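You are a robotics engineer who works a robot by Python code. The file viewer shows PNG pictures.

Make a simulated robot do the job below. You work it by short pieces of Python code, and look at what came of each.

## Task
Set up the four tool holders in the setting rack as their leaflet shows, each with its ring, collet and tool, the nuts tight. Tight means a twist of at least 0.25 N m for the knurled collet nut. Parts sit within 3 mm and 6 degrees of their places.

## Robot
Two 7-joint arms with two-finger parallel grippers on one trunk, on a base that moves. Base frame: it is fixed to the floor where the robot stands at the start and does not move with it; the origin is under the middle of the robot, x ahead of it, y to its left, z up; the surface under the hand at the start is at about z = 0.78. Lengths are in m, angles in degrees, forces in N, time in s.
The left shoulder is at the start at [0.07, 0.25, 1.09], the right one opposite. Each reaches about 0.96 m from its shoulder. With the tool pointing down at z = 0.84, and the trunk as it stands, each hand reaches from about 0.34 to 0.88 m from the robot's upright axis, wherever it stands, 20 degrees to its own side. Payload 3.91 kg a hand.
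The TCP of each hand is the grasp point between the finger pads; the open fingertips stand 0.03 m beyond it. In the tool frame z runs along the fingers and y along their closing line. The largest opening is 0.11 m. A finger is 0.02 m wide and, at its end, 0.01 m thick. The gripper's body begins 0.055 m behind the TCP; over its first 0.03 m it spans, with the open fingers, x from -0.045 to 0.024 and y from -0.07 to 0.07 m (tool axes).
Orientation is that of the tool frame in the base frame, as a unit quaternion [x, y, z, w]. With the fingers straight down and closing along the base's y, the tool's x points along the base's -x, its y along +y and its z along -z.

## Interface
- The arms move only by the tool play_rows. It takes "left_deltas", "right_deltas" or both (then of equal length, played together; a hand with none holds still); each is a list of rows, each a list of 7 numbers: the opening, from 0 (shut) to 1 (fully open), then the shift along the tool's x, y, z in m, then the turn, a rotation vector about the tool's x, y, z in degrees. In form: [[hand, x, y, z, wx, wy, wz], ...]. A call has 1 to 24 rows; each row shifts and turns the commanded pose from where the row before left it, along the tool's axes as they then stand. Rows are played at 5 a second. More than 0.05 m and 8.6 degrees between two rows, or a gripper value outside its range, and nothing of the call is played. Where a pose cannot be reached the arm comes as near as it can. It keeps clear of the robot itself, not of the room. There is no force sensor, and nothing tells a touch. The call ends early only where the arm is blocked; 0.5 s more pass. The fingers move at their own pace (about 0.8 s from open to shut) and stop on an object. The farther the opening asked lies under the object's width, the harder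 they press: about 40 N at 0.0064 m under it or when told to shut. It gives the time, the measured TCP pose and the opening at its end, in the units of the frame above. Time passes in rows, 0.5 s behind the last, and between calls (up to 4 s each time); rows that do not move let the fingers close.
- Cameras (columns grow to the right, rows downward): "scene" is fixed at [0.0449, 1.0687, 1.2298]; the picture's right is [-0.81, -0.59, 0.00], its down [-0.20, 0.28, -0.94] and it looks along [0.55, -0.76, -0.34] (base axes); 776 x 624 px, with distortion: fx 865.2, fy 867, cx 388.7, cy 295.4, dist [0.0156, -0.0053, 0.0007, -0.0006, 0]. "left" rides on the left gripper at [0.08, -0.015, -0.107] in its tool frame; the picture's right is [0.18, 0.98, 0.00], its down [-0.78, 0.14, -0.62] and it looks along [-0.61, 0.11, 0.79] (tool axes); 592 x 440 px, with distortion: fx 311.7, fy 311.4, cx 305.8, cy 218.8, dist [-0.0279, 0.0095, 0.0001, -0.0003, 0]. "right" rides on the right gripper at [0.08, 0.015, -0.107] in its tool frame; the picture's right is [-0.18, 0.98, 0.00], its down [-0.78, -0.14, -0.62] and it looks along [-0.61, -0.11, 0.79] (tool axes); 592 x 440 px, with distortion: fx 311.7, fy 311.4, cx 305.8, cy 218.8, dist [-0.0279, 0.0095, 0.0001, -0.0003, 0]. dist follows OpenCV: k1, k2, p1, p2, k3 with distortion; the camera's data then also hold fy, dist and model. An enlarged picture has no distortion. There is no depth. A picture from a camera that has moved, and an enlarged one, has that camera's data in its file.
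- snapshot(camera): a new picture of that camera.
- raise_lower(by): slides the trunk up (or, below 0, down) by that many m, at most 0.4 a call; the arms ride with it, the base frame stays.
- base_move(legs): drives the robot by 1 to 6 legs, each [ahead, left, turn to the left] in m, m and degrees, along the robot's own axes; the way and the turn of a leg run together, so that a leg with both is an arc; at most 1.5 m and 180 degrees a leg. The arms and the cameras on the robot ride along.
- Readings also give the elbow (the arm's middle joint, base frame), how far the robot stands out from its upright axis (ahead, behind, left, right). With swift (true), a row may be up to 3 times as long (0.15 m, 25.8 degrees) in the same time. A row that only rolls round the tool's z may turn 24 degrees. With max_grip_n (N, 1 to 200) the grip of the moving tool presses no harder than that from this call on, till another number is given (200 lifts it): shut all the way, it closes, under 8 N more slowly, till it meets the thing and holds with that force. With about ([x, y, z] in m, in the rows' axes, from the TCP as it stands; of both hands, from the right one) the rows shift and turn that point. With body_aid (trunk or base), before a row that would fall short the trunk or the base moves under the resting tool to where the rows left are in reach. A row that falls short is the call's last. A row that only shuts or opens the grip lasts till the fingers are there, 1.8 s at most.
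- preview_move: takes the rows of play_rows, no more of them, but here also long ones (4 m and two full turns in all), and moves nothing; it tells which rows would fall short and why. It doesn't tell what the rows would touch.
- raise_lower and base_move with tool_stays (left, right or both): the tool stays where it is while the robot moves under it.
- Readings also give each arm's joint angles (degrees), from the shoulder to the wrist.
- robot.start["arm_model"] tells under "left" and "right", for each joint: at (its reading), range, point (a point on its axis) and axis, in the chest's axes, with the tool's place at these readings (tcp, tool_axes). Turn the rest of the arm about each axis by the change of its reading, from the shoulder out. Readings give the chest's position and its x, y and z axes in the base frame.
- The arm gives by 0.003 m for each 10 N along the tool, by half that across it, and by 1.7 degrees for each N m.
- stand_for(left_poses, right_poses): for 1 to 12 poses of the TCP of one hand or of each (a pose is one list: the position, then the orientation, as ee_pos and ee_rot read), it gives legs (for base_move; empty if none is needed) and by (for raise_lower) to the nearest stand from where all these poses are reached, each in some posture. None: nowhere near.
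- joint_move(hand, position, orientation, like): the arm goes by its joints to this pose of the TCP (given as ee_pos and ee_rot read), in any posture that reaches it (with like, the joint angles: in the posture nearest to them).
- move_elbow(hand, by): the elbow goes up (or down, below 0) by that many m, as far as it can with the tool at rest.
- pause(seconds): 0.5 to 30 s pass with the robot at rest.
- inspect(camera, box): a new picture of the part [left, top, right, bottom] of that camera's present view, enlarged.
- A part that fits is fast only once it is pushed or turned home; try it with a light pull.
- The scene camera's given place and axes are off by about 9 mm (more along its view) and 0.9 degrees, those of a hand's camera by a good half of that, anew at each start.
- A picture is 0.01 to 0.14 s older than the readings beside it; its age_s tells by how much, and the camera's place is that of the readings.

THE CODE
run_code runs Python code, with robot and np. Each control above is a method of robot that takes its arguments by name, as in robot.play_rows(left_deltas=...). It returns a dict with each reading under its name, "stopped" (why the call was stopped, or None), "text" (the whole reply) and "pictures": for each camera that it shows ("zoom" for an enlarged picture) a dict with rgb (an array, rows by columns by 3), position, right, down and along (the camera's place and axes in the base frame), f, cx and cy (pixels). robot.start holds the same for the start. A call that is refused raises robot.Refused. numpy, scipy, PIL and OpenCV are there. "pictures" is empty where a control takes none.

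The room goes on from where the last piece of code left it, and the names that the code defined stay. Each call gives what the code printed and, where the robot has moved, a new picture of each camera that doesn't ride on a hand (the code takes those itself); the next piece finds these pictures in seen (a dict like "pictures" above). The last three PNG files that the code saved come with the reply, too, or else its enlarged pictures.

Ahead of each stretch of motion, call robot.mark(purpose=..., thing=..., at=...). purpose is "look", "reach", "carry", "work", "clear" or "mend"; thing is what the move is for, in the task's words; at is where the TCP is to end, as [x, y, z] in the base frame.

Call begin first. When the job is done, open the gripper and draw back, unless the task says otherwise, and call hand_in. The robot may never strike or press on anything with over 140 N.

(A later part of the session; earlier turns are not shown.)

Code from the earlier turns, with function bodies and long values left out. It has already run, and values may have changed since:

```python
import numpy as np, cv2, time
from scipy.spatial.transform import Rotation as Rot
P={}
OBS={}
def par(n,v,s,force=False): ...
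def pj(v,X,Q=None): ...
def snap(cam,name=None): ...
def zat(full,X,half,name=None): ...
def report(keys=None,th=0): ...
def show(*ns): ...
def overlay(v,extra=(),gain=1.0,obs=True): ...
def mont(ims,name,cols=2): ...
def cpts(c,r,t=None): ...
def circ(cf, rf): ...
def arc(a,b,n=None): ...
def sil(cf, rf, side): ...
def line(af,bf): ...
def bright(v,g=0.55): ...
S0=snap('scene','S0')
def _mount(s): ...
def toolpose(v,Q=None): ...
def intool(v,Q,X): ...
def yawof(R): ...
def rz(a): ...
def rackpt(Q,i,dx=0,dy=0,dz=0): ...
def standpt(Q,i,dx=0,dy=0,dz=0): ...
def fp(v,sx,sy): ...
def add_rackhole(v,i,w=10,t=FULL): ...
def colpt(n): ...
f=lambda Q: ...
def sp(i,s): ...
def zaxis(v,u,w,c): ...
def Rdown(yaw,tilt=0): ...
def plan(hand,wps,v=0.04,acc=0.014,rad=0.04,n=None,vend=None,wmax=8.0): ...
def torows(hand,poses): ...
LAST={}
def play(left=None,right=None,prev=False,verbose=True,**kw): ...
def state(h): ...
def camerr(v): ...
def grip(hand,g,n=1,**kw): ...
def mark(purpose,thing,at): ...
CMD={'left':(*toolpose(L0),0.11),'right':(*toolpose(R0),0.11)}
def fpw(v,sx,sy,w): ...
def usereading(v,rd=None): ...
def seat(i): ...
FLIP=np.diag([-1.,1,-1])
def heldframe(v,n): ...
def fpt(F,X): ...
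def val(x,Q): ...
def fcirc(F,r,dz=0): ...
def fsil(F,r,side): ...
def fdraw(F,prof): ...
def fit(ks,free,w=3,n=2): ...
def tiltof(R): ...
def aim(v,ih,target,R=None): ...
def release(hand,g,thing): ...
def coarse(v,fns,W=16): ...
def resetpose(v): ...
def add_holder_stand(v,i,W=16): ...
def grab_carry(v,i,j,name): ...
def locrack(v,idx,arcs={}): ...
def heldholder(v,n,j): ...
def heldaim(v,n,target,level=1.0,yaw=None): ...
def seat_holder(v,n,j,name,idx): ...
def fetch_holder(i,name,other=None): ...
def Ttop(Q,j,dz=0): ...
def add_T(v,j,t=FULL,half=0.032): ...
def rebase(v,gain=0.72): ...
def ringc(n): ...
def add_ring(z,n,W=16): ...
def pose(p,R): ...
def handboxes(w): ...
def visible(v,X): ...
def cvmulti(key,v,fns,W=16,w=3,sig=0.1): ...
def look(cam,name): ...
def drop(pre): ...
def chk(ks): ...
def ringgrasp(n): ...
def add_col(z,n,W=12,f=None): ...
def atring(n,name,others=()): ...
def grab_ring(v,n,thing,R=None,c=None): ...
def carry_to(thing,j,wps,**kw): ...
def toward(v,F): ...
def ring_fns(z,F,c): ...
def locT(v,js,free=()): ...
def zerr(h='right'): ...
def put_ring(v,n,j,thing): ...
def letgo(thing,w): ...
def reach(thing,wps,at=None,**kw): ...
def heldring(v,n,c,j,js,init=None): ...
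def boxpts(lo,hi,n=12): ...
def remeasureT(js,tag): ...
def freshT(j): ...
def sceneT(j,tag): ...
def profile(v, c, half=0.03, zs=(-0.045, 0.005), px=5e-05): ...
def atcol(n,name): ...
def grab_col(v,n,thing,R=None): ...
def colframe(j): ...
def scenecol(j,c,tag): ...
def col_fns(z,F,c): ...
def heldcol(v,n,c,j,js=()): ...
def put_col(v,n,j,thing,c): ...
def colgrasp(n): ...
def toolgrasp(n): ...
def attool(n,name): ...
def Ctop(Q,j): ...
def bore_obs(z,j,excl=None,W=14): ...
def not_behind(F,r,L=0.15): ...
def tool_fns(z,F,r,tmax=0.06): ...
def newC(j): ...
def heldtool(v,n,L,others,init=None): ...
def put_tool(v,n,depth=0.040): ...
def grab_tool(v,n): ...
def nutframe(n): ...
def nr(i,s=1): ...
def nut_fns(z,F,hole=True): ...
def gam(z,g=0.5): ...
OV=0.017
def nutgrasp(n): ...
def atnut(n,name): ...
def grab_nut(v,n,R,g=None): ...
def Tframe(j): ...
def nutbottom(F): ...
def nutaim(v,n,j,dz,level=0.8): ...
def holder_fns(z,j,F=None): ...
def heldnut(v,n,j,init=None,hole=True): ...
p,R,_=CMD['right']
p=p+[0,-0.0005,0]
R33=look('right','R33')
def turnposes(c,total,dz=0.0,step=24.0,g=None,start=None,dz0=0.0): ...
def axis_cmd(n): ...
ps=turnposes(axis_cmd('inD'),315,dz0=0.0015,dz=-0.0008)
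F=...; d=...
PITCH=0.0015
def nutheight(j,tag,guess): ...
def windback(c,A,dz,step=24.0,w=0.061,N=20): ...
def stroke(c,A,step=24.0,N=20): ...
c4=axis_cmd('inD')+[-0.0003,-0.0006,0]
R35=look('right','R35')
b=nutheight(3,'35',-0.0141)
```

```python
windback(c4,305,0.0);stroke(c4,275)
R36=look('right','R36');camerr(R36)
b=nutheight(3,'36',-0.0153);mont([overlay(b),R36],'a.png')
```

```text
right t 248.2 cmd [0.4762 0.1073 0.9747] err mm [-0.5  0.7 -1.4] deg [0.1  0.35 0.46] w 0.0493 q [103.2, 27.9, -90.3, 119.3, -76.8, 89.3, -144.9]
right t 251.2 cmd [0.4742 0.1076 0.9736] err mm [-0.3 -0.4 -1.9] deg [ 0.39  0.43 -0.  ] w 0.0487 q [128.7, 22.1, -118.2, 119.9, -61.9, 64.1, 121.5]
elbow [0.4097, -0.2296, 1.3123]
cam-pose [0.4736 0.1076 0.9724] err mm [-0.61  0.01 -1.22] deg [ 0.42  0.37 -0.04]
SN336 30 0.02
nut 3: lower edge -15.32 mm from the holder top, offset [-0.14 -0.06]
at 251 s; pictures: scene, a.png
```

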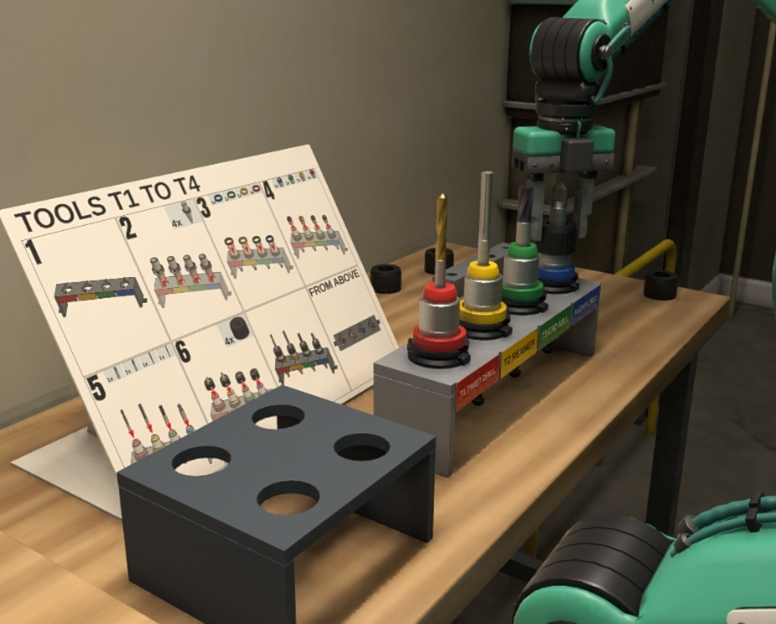

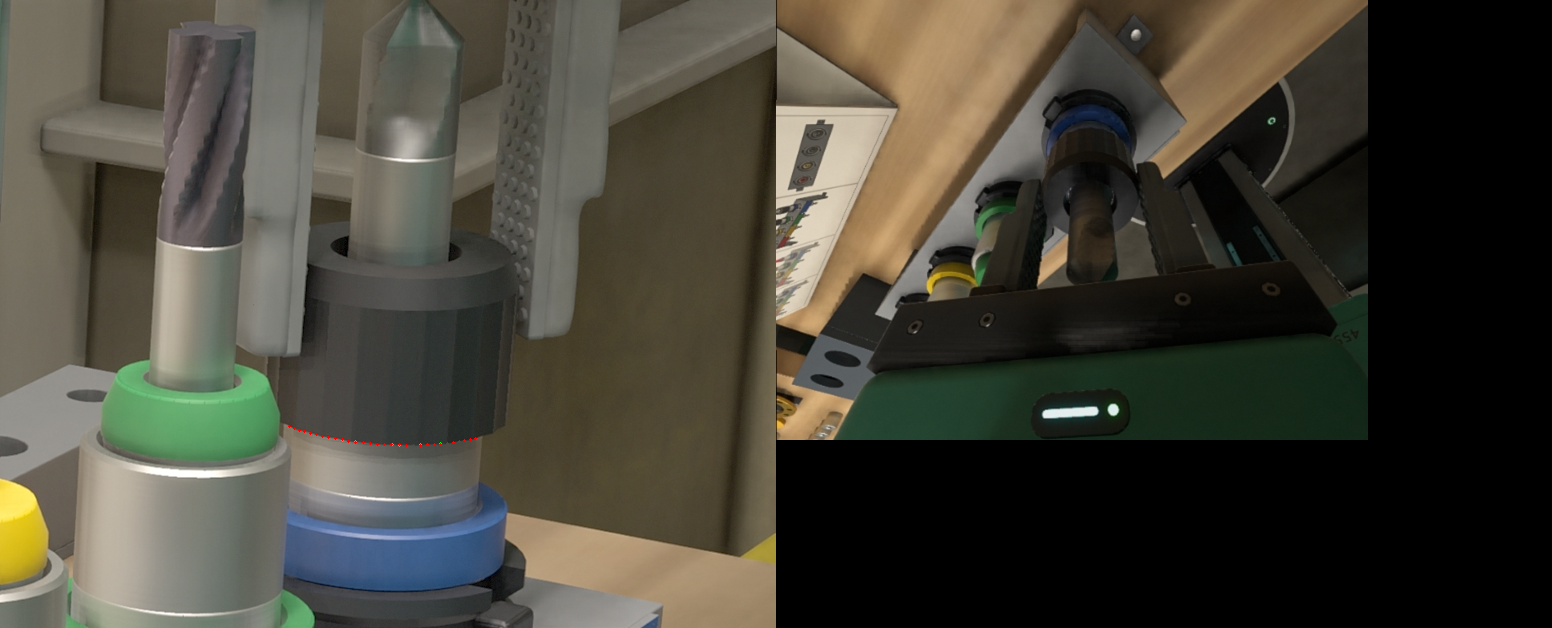

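```python
def lag():
    Rm=Rot.from_quat(LAST['right_ee_rot']).as_matrix();return np.degrees(Rot.from_matrix(Rm@CMD['right'][1].T).as_rotvec())[2]
windback(c4,255,0.0008);stroke(c4,135);tot=135
while lag()<0.8 and tot<270:
    stroke(c4,25,step=12);tot+=25
print('turned',tot,'lag',lag())
R37=look('right','R37');camerr(R37)
b=nutheight(3,'37',-0.016);mont([overlay(b),gam(zat(R37,Ttop(P,3,0.0),0.045))],'a.png')
```

```text
right t 255.6 cmd [0.4765 0.1068 0.9744] err mm [-0.5  1.3 -1. ] deg [0.31 0.23 0.26] w 0.0498 q [104.3, 28.3, -91.9, 119.5, -76.5, 87.9, -125.2]
right t 257.4 cmd [0.4744 0.105  0.9738] err mm [1.1 1.2 0.4] deg [0.21 0.09 0.18] w 0.0496 q [115.1, 27.3, -103.5, 120.1, -71.3, 77.5, 7.3]
elbow [0.4425, -0.2597, 1.2368]
right t 258.5 cmd [0.4739 0.1054 0.9737] err mm [ 1.   0.7 -0.1] deg [ 0.31 -0.14  0.21] w 0.0496 q [117.8, 26.7, -106.1, 120.2, -69.8, 75.2, 31.4]
elbow [0.4347, -0.258, 1.2484]
right t 259.7 cmd [0.4736 0.106  0.9736] err mm [ 1.2  0.4 -0.1] deg [ 0.12 -0.09  0.47] w 0.0496 q [120.4, 25.7, -109.0, 120.0, -68.1, 72.8, 55.3]
elbow [0.4326, -0.2493, 1.2641]
right t 260.8 cmd [0.4736 0.1067 0.9735] err mm [ 0.6 -1.8 -0.5] deg [ 0.09 -0.09  0.68] w 0.0496 q [123.4, 24.7, -112.3, 120.2, -66.4, 69.6, 78.9]
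elbow [0.4237, -0.2437, 1.2822]
right t 262.0 cmd [0.4739 0.1073 0.9734] err mm [ 0.4 -1.   2.1] deg [0.16 0.38 0.03] w 0.0492 q [125.9, 23.3, -115.1, 119.7, -63.9, 67.3, 102.9]
elbow [0.4185, -0.2378, 1.3007]
right t 263.1 cmd [0.4744 0.1077 0.9733] err mm [0.6 0.5 1. ] deg [-0.03  0.23  1.08] w 0.0481 q [129.4, 21.7, -118.6, 119.8, -61.4, 64.0, 125.2]
elbow [0.4074, -0.2249, 1.3173]
turned 260 lag 1.082021106891467
cam-pose [0.4743 0.1083 0.9745] err mm [-0.09  0.65  1.16] deg [-0.05  0.2   1.03]
SN337 30 0.05
nut 3: lower edge -16.10 mm from the holder top, offset [-0.27 -0.12]
at 263 s; pictures: scene, a.png
```

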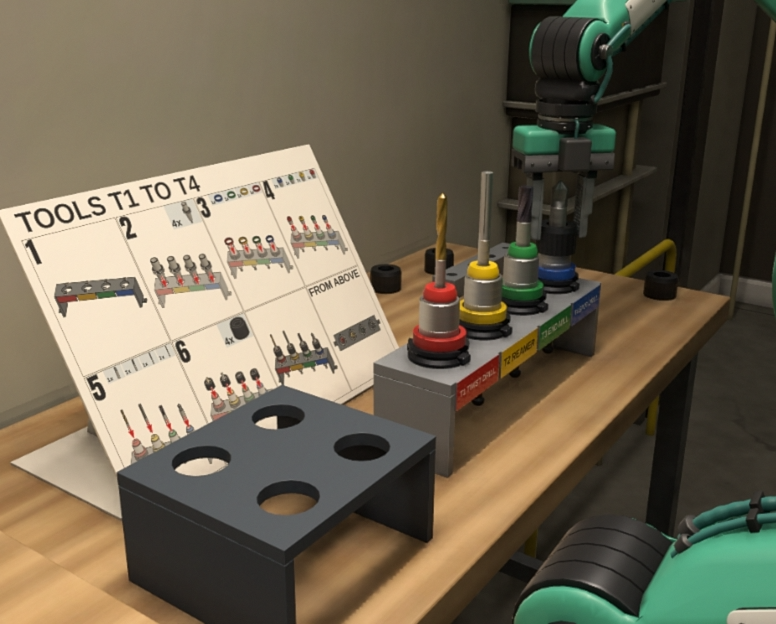

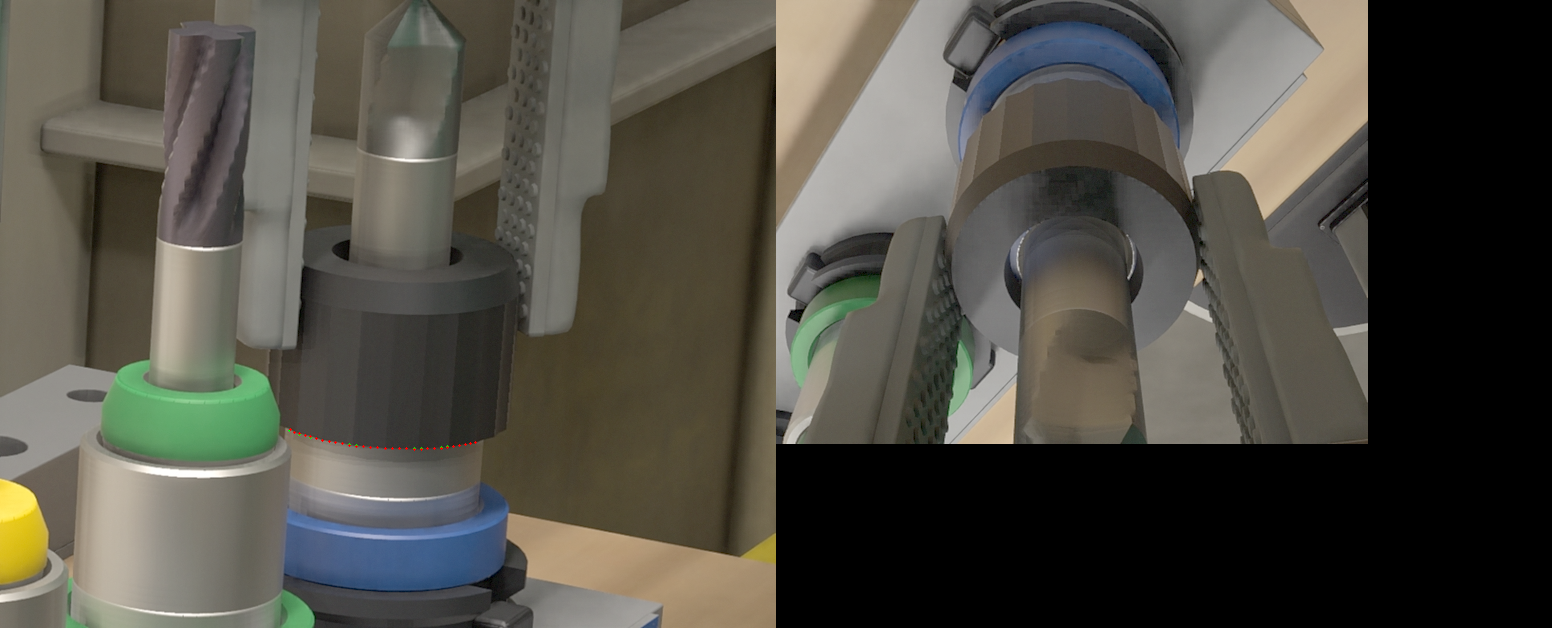

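```python
print(LAST['text'])
s=snap('scene');r=snap('right')
b=zat(S0,Ttop(P,3,0.02),0.07)
mont([s,gam(b,.7),r],'a.png')
print(CMD['right'],lag(),OV,PITCH)
show('nutr','nutz','nA','nB','nC','inD')
```

```text
time: 263.1
left_ee_pos: [0.1582, 0.7253, 0.7638]
left_ee_rot: [-0.422, 0.907, 0.001, 0.001]
left_gripper_width: 0.058
left_joint angles: [81.6, 138.2, -113.5, 132.8, 73.9, -64.4, 46.8]
left_elbow: [-0.1742, 0.6869, 1.119]
right_ee_pos: [0.475, 0.1082, 0.9743]
right_ee_rot: [0.93, -0.368, -0.001, 0.0]
right_gripper_width: 0.0481
right_joint angles: [129.4, 21.7, -118.6, 119.8, -61.4, 64.0, 125.2]
right_elbow: [0.4074, -0.2249, 1.3173]
right joints allow a turn about the tool's z of: [80.0, -310.0]
trunk travel left (down, up): [-0.52, 0.42]
robot x, y, heading: [0.0389, 0.1568, 0.1]
stands out: [0.505, 0.294, 0.623, 0.458]
chest position: [0.041, 0.1579, 1.085]
chest axes: [[1.0, 0.0, -0.0014], [0.0, 1.0, -0.0012], [0.0014, 0.0012, 1.0]]
(array([0.4744, 0.1077, 0.9733]), array([[ 0.7162, -0.6979,  0.0021],
       [-0.6979, -0.7162,  0.0013],
       [ 0.0006, -0.0024, -1.    ]]), 0.0) 1.082021106891467 0.017 0.0015
nutr [13.1  22.85 24.82 33.81] +- [0.02 0.1  0.02 0.05]
nutz [813.91] +- [0.05]
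nA [803.1    7.48] +- [0.07 0.09]
nB [ 785.47 -121.4 ] +- [0.11 0.17]
nC [ 442.84 -223.13] +- [0.07 0.18]
inD [ 0.96  0.   13.69  1.04  1.37  0.  ] +- [0.08 0.04 0.08 1.55 2.45 1.  ]
at 263 s; pictures: a.png
```

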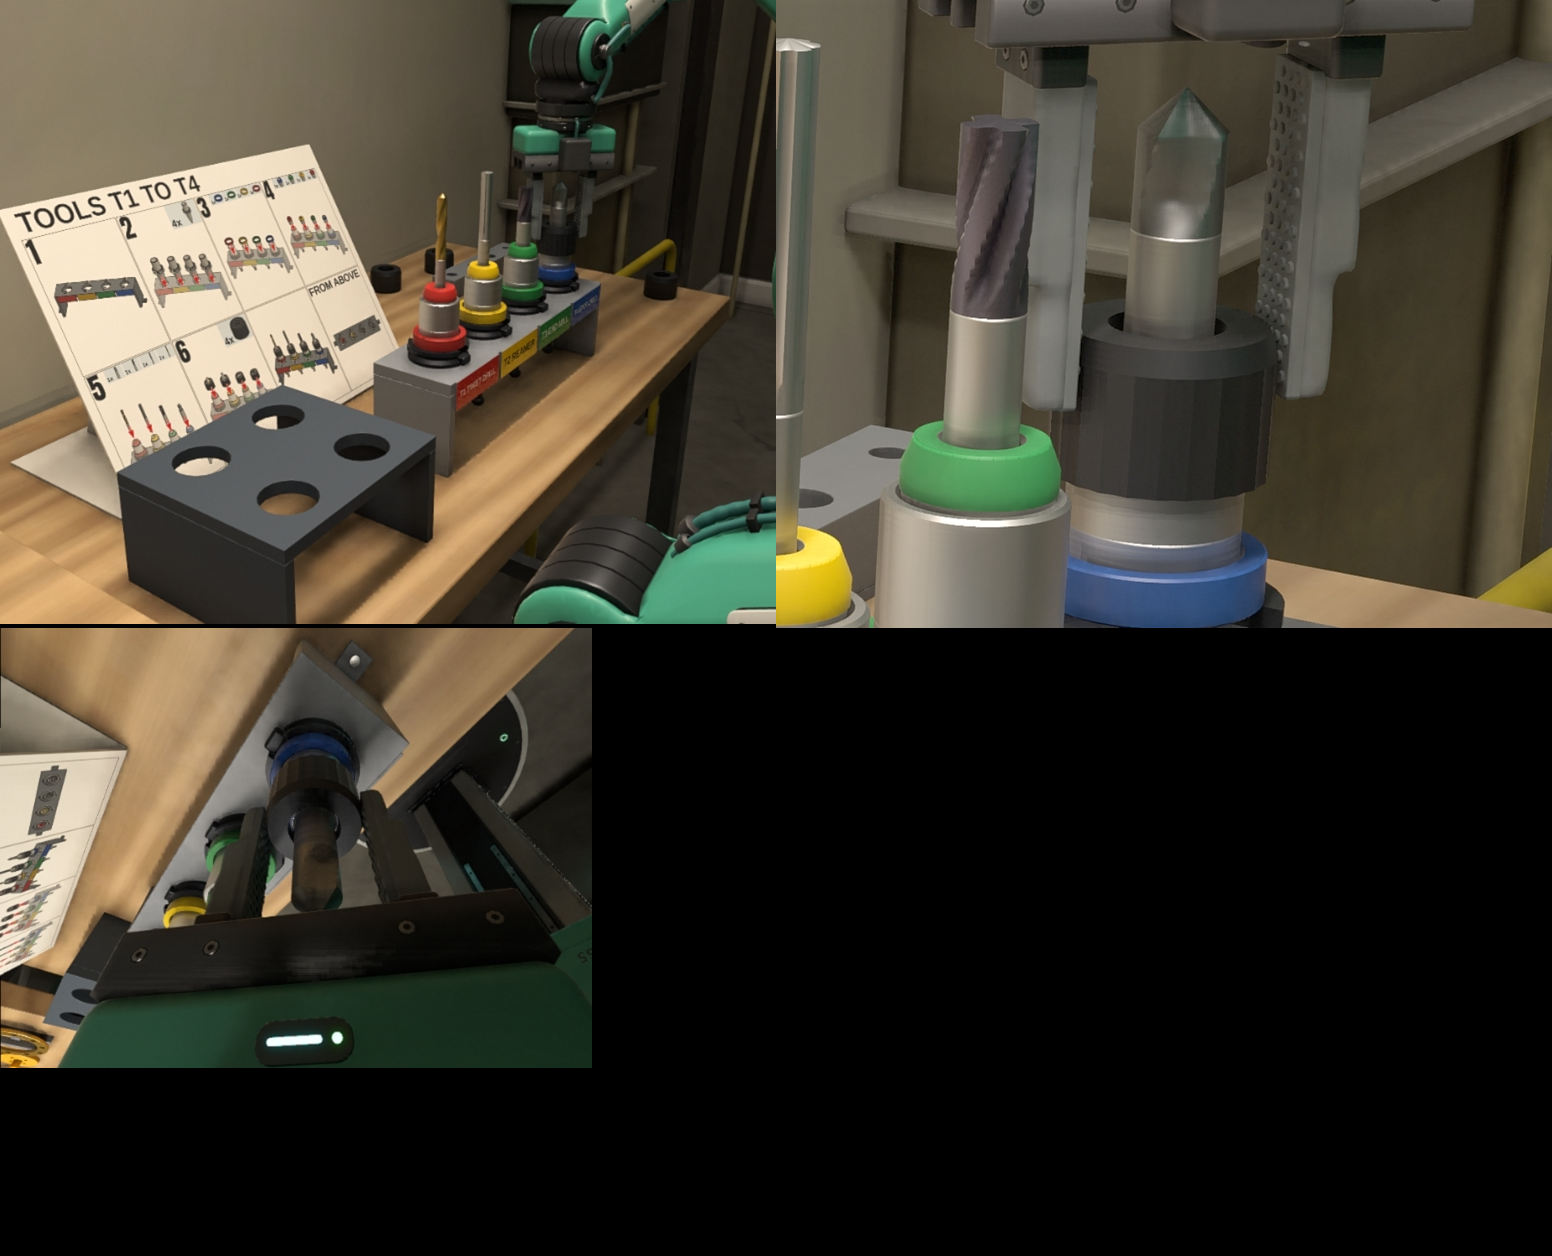

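```python
l0=lag();q0=LAST['right_ee_rot']
p,R,_=CMD['right'];mark('clear','collet nut',p+[0,0,0.09])
play(right=[(p,R,0.066)])
print(l0,lag(),q0,LAST['right_ee_rot'])
b=nutheight(3,'rel',-0.016)
```

```text
right t 264.3 cmd [0.4744 0.1077 0.9733] err mm [0.4 0.4 0.2] deg [-0.03  0.23  0.1 ] w 0.0664 q [129.5, 21.7, -118.8, 119.9, -61.4, 63.9, 126.1]
1.082021106891467 0.10344296001290934 [0.93, -0.368, -0.001, 0.0] [0.927, -0.376, -0.001, 0.0]
SN3rel 30 0.05
nut 3: lower edge -16.11 mm from the holder top, offset [-0.29 -0.13]
at 264 s; pictures: scene, 585_zoom.png
```

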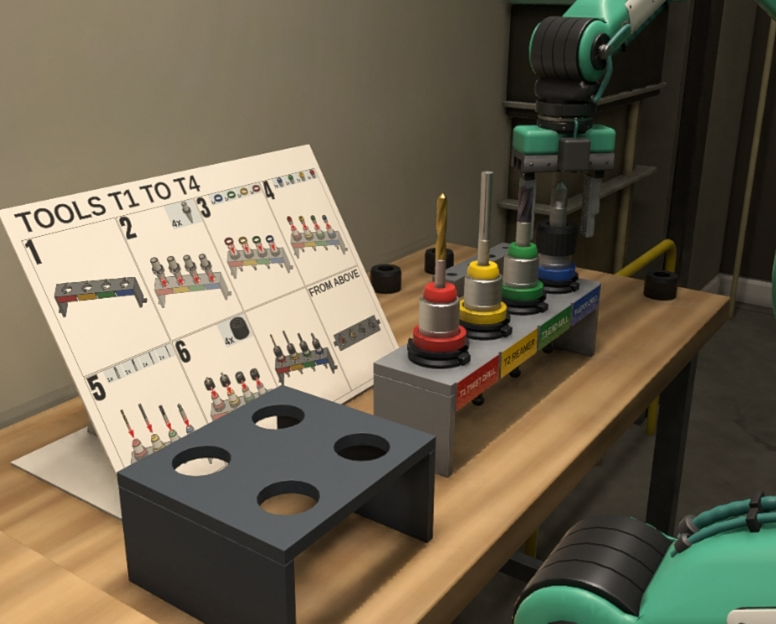

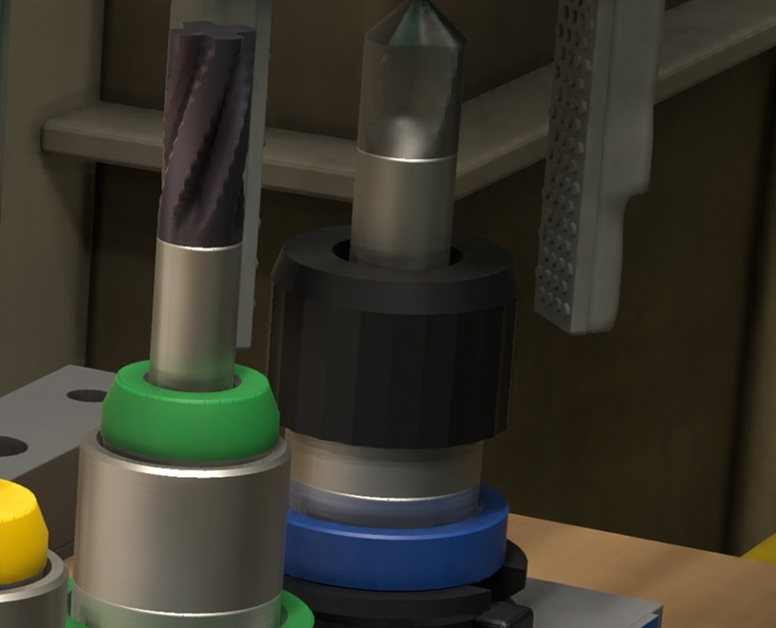

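```python
open('lib7.py','w').write('''
TOPZ=[1.047,1.053,1.0215,1.014];TR=[0.005,0.006,0.008,0.010];NUTON={3:0.9598}
def gboxes(w):
    B={}
    for s,n in ((1,'+'),(-1,'-')):
        def yy(a,b): return (min(s*a,s*b),max(s*a,s*b))
        y=yy(w/2,w/2+0.012);B['tip'+n]=((-0.0108,y[0],-0.055),(0.0108,y[1],0.0305))
        y=yy(w/2,w/2+0.017);B['fin'+n]=((-0.0115,y[0],-0.055),(0.0115,y[1],0.012))
        y=yy(w/2-0.002,w/2+0.024);B['car'+n]=((-0.0125,y[0],-0.055),(0.0125,y[1],-0.04))
    B['rail']=((-0.024,-0.058,-0.108),(0.024,0.058,-0.055))
    B['conn']=((-0.046,-0.018,-0.10),(-0.02,0.018,-0.057))
    B['cam']=((0.066,-0.012,-0.145),(0.113,0.042,-0.097))
    B['mount']=((0.0,-0.03,-0.145),(0.07,0.04,-0.108))
    B['wrist']=((-0.045,-0.045,-0.25),(0.045,0.045,-0.105))
    return B
def cylpts(c,r,z0,z1,dz=0.002,n=24):
    zs=np.linspace(z0,z1,max(2,int((z1-z0)/dz)+1));t=np.linspace(0,2*np.pi,n,endpoint=False)
    X=np.array([[c[0]+r*np.cos(a),c[1]+r*np.sin(a),z] for z in zs for a in t]);return np.r_[X,[[c[0],c[1],z1]]]
def obstacles(skipnut=None):
    O={}
    for j in range(4):
        c=Ttop(P,j);O['tool%d'%j]=cylpts(c,TR[j],0.95,TOPZ[j])
        O['hold%d'%j]=np.r_[cylpts(c,0.021,0.90,0.9418,0.004),cylpts(c,0.027,0.885,0.908,0.004),cylpts(c,0.0165,0.9418,0.954,0.004)]
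        if j in NUTON and j!=skipnut: O['nut%d'%j]=cylpts(c,0.025,NUTON[j]-0.034,NUTON[j],0.004,36)
    return O
def boxdist(X,lo,hi):
    d=np.maximum(np.array(lo)-X,X-np.array(hi));return np.linalg.norm(np.maximum(d,0),axis=1)+np.minimum(d.max(1),0)
def clear1(p,R,w,O):
    out={}
    for k,X in O.items():
        if np.linalg.norm(X[-1]-p)>0.35: continue
        Y=(X-p)@R
        for b,(lo,hi) in gboxes(w).items(): out[(k,b)]=boxdist(Y,lo,hi).min()
    return out
def dense(poses,start=None,m=3):
    K=[start or CMD['right']]+list(poses);out=[]
    for a,b in zip(K[:-1],K[1:]):
        w=Rot.from_matrix(a[1].T@b[1]).as_rotvec()
        for s in np.arange(1,m+1)/m: out.append((a[0]+(b[0]-a[0])*s,a[1]@Rot.from_rotvec(w*s).as_matrix(),a[2]+(b[2]-a[2])*s))
    return out
def clearpath(poses,skipnut=None,wmin=0.0,held=None,show_=6,start=None,m=3):
    O=obstacles(skipnut);best={}
    for i,(p,R,w) in enumerate(dense(poses,start,m)):
        c=clear1(p,R,max(w,wmin),O)
        if held is not None:
            o=p+R@held[:3];Ro=R@cv2.Rodrigues(np.array(held[3:6],float))[0]@FLIP
            for k,X in O.items():
                Y=(X-o)@Ro;r=np.hypot(Y[:,0],Y[:,1])
                d1=np.c_[np.maximum(r-0.025,0.013-r),np.maximum(Y[:,2],-0.004-Y[:,2])];d2=np.c_[np.maximum(r-0.025,0.0212-r),np.maximum(Y[:,2],-0.034-Y[:,2])]
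                c[(k,'NUT')]=min((np.linalg.norm(np.maximum(d,0),axis=1)+np.minimum(d.max(1),0)).min() for d in (d1,d2))
        for k,d in c.items():
            if k not in best or d<best[k][0]: best[k]=(d,i/m)
    L=sorted(best.items(),key=lambda x:x[1][0])
    print('clearance mm:',', '.join('%s/%s %.1f@%.0f'%(k[0],k[1],d*1000,i) for k,(d,i) in L[:show_]));return L
''')
exec(open('lib7.py').read())
p,R,_=CMD['right'];R1=Rdown(-224.3);Rc=Rdown(-85);g=nutgrasp('nC')
p1=p+0.075*R[:,0]+[0,0,0.035]
wps=[(p1,R1,0.068),(g+[0.005,0.02,0.10],Rdown(-92),0.072),(g+[0,0,0.028],Rc,0.072)]
pl=plan('right',wps,rad=0.04);clearpath(pl);print(len(pl));play(right=pl,prev=True)
```

```text
clearance mm: nut3/tip- 7.6@0, nut3/fin- 8.3@0, nut3/tip+ 8.6@0, nut3/fin+ 9.2@0, hold3/tip- 11.9@0, hold3/tip+ 12.8@0
23
preview 23 rows: every row is in reach
at 264 s; pictures: scene
```

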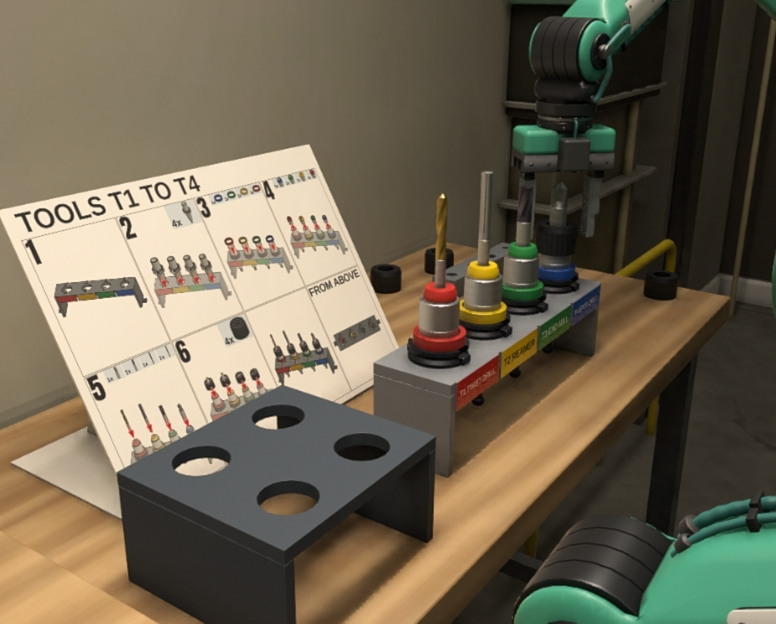

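```python
print(pj(S0,np.r_[P['nC'],0.797]))
mark('reach','collet nut',g);play(right=pl,max_grip_n=200)
v=atnut('nC','R38')
```

```text
[[660.5501 284.7996]]
right t 269.8 cmd [ 0.4428 -0.2231  0.8549] err mm [ 0.5  2.5 -2.9] deg [0.23 0.42 0.11] w 0.0716 q [115.4, 80.2, -125.3, 130.4, -92.9, 79.6, -45.9]
R38nC 18 0.03 | R38nC.1 18 0.25 | R38nC.2 8 0.07 | R38nC.3 8 0.11 | R38nC.4 25 0.06
cam-pose [ 0.4426 -0.2218  0.8527] err mm [-0.22  1.31 -2.23] deg [0.28 0.44 0.03]
at 270 s; pictures: scene, a.png
```

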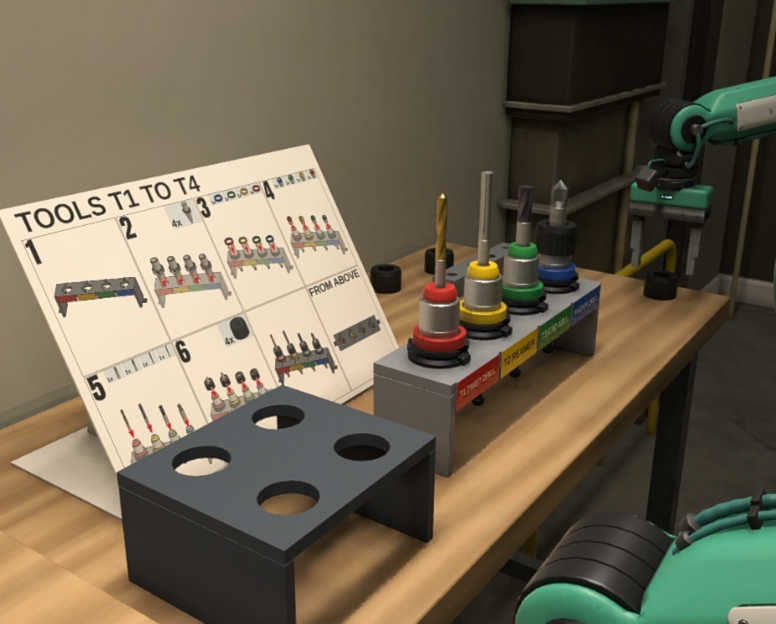

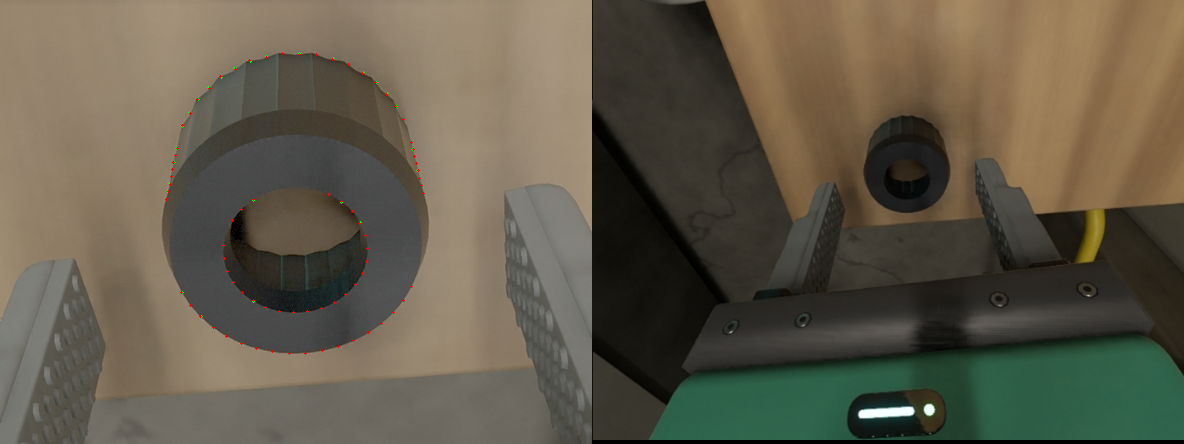

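```python
g=grab_nut(v,'nC',Rc)
R3=Rdown(66);t=Ttop(P,2,0.060+0.047)
wps=[(g+[0,0,0.05],Rc,0),([0.462,-0.02,1.095],Rdown(20),0),([t[0],t[1],1.098],R3,0),(t,R3,0)]
pl=plan('right',wps,rad=[0.04,0.10,0.022],vend=(0.03,0.018));clearpath(pl,wmin=0.048,held=np.array([0,0,0.013,0,0,0]));print(len(pl))
tt=play(right=pl,prev=True)
```

```text
right t 271.9 cmd [ 0.4428 -0.2231  0.8269] err mm [ 0.2 -0.4 -0.4] deg [ 0.16  0.01 -0.06] w 0.0497 q [112.1, 79.8, -126.4, 129.9, -96.6, 76.2, -45.3]
clearance mm: tool2/NUT 11.6@24, tool2/tip+ 16.0@24, tool2/tip- 16.0@24, tool2/fin+ 22.3@24, tool2/fin- 22.3@24, tool3/NUT 35.3@18
24
preview 24 rows: every row is in reach
at 272 s; pictures: scene
```

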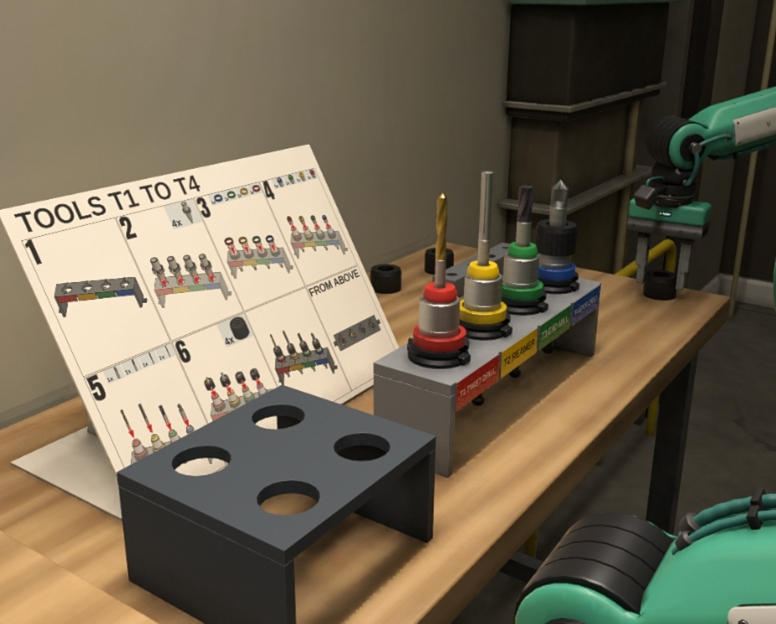

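```python
mark('carry','collet nut',Ttop(P,2,-0.0115+0.047));play(right=pl)
v=look('right','R39');heldnut(v,'inC',2)
```

```text
right t 277.9 cmd [0.475  0.197  1.0489] err mm [-2.7 -1.2 -0.8] deg [-0.1  -0.06  0.01] w 0.0497 q [114.6, 14.9, -91.5, 107.9, -66.1, 87.4, -153.8]
R39n 18 0.03 | R39n.1 18 0.31 | R39n.2 8 0.03 | R39n.3 23 0.07 | R39Sn 11 0.03 | R39Sn.1 18 0.03 | R39Sn.2 8 0.03 | R39Sn.3 20 0.05 | R39h 13 0.09 | R39h.1 14 0.11 | R39h.2 28 0.33 | R39h.3 19 0.22 | R39Sh 14 0.04 | R39Sh.1 14 0.02
inC [-0.35  0.07 13.32  4.61 -6.86  0.  ] +- [0.07 0.03 0.07 1.32 1.93 1.  ]
T2 [0.48 0.14] +- [0.16 0.32]
cam-pose [0.473  0.1959 1.0491] err mm [-1.94 -1.06  0.14] deg [-0.25  0.1  -0.03]
nut bottom - holder top [-1.5922 -0.9154 59.8214] tilt [-0.3  0. ]
at 278 s; pictures: scene, a.png
```

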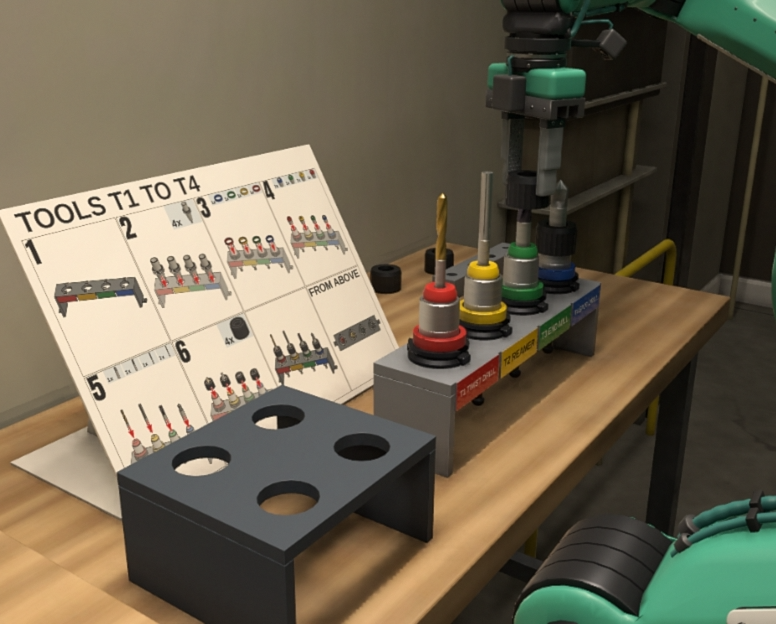

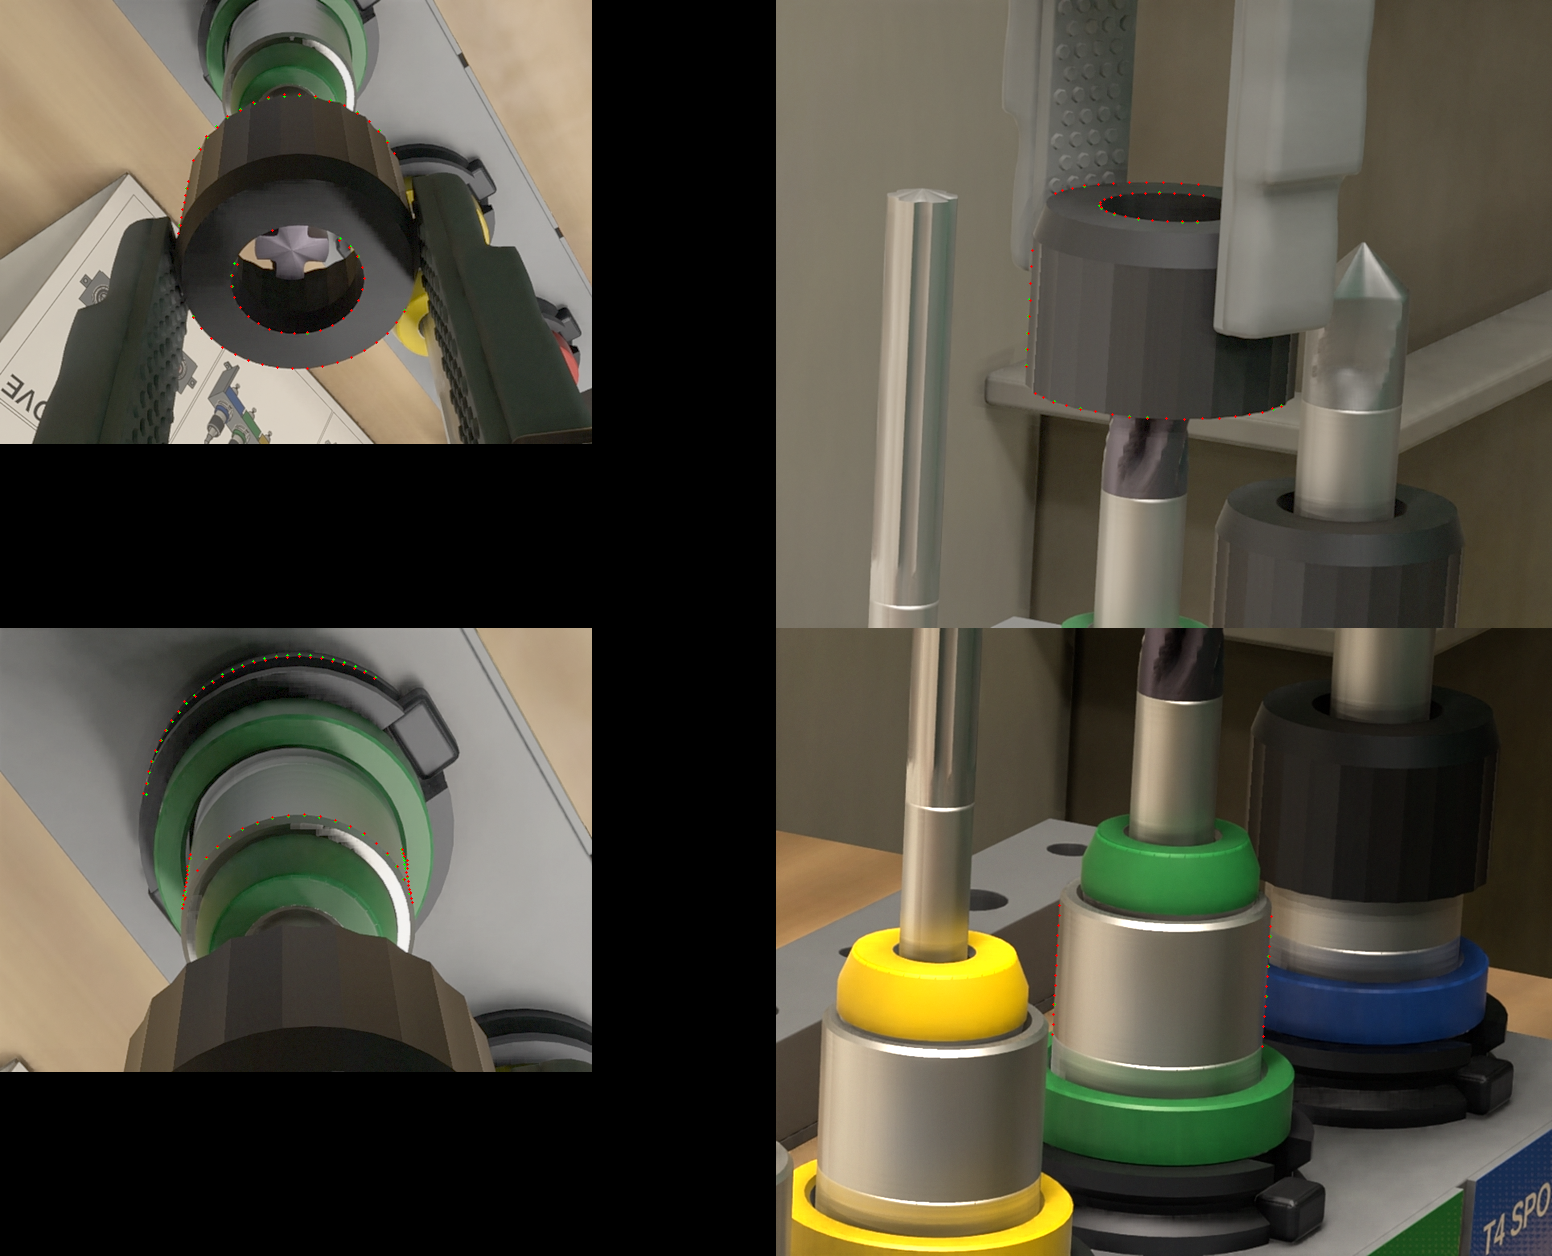

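```python
def refit_nut(v,n,j):
    nm=v['name'];ks=[k for k in OBS if k.startswith(nm)]
    for k in list(ks):
        o=OBS[k]
        if k.startswith(nm+'h') and o['pol']==1: del OBS[k];ks.remove(k)
    fit(ks,[v['deps'][1],n,'T%d'%j]);chk(ks);show(n,'T%d'%j);camerr(v);F=heldframe(v,n)
    print('nut bottom - holder top',(nutbottom(F)(P)[0]-Ttop(P,j))*1000,'tilt',tiltof(F(P)[1]))
refit_nut(v,'inC',2)
q,R=nutaim(v,'inC',2,0.005,0.6)
p=CMD['right'][0]
pl=plan('right',[(np.r_[q[:2],p[2]-0.010],R,0),(q,R,0)],v=0.02,acc=0.01,rad=0.005)
mark('carry','collet nut',q);play(right=pl)
v=look('right','R40');heldnut(v,'inC',2,hole=False);refit_nut(v,'inC',2)
```

```text
R39n 18 0.06 | R39n.1 18 0.25 | R39n.2 8 0.02 | R39n.3 24 0.07 | R39Sn 11 0.02 | R39Sn.1 18 0.04 | R39Sn.2 8 0.01 | R39Sn.3 20 0.03 | R39h 13 0.10 | R39h.1 13 0.07 | R39h.3 19 0.04 | R39Sh 14 0.02 | R39Sh.1 14 0.01
inC [-0.53  0.03 13.4   4.12 -3.5  -0.  ] +- [0.07 0.03 0.07 1.32 2.02 1.  ]
T2 [0.53 0.12] +- [0.16 0.33]
cam-pose [0.4728 0.1957 1.0491] err mm [-2.15 -1.32  0.2 ] deg [-0.07 -0.09 -0.02]
nut bottom - holder top [-1.6406 -0.9603 59.8023] tilt [-0.38 -0.02]
right t 279.1 cmd [0.4748 0.1967 0.9943] err mm [ 0.1 -0.1 -0. ] deg [-0.02 -0.21  0.04] w 0.0497 q [110.9, 14.4, -95.2, 110.3, -71.1, 83.3, -152.2]
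R40n 14 0.09 | R40n.1 18 0.25 | R40n.2 8 0.03 | R40Sn 9 0.09 | R40Sn.1 18 0.04 | R40Sn.2 8 0.12 | R40h 28 0.20 | R40Sh 14 0.05 | R40Sh.1 13 0.06
inC [-0.68  0.07 13.5   7.74 -2.08  0.  ] +- [0.08 0.04 0.08 1.54 2.47 1.  ]
T2 [ 0.77 -0.23] +- [0.17 0.34]
cam-pose [0.4746 0.196  0.9957] err mm [-0.12 -0.7   1.33] deg [-0.17  0.11 -0.01]
nut bottom - holder top [-0.2396 -0.4347  6.2259] tilt [-0.2   0.33]
R40n 14 0.07 | R40n.1 18 0.26 | R40n.2 8 0.03 | R40Sn 9 0.05 | R40Sn.1 18 0.05 | R40Sn.2 8 0.02 | R40Sh 14 0.02 | R40Sh.1 14 0.01
inC [-0.6   0.07 13.37  6.52 -1.75  0.  ] +- [0.08 0.04 0.08 1.54 2.45 1.  ]
T2 [0.55 0.07] +- [0.21 0.43]
cam-pose [0.4745 0.1961 0.9956] err mm [-0.21 -0.53  1.23] deg [-0.01 -0.24  0.02]
nut bottom - holder top [ 0.0997 -0.4931  6.2515] tilt [-0.48  0.15]
at 279 s; pictures: scene, a.png
```

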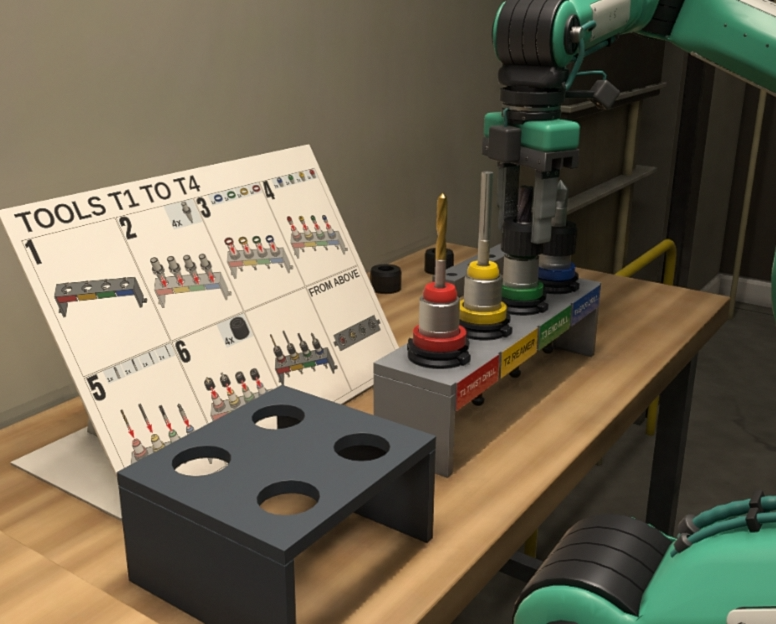

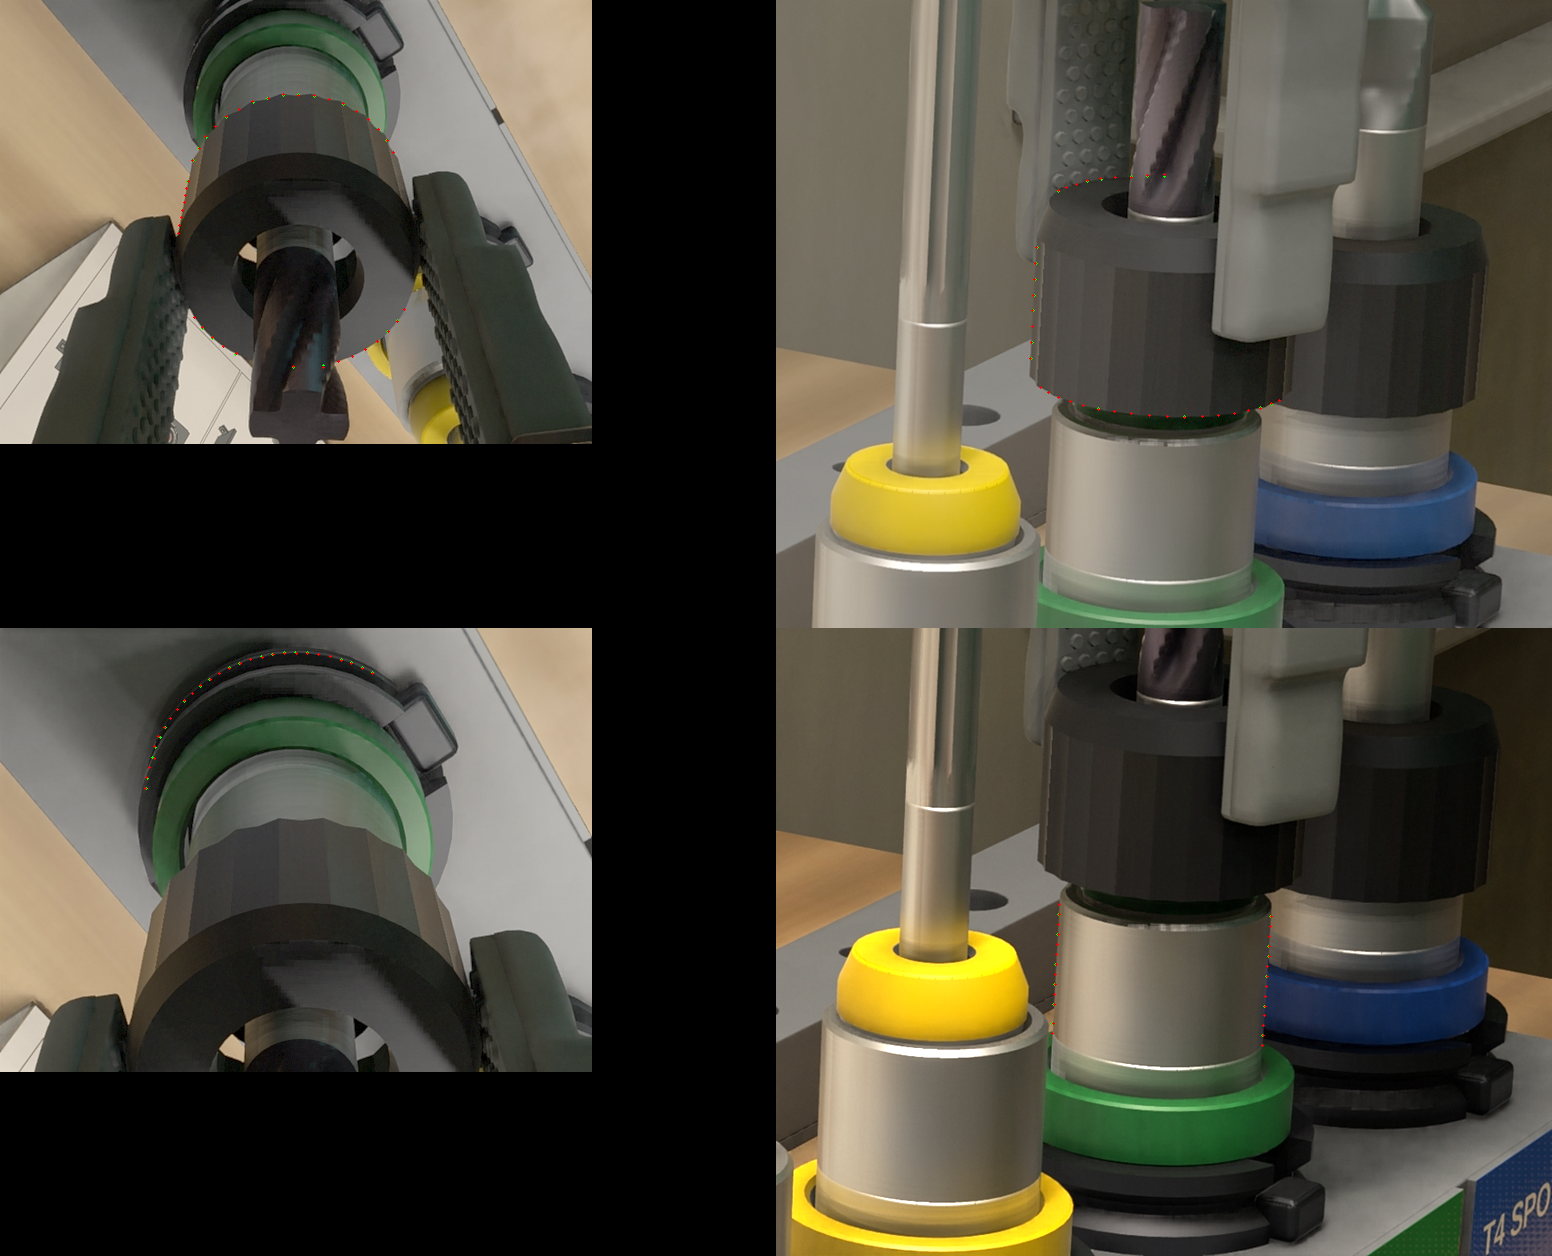

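```python
q,R=nutaim(v,'inC',2,-0.0115-0.002,0.5)
p=CMD['right'][0]
ps=[(np.r_[q[:2],p[2]-0.003],R,0),(np.r_[q[:2],p[2]-0.008],R,0),(np.r_[q[:2],p[2]-0.014],R,0),(np.r_[q[:2],q[2]+0.0015],R,0),(q,R,0)]
mark('carry','collet nut',q);play(right=ps)
b=nutheight(2,'a',-0.0115);print(zerr());mont([overlay(b)],'a.png')
```

```text
right t 280.4 cmd [0.4748 0.1965 0.9758] err mm [0.6 0.5 1.3] deg [0.24 0.14 0.02] w 0.0497 q [109.7, 14.3, -96.9, 110.6, -72.5, 81.5, -152.1]
SN2a 30 0.05
nut 2: lower edge -11.55 mm from the holder top, offset [0.03 0.01]
0.0012975141678227553
at 280 s; pictures: scene, a.png
```

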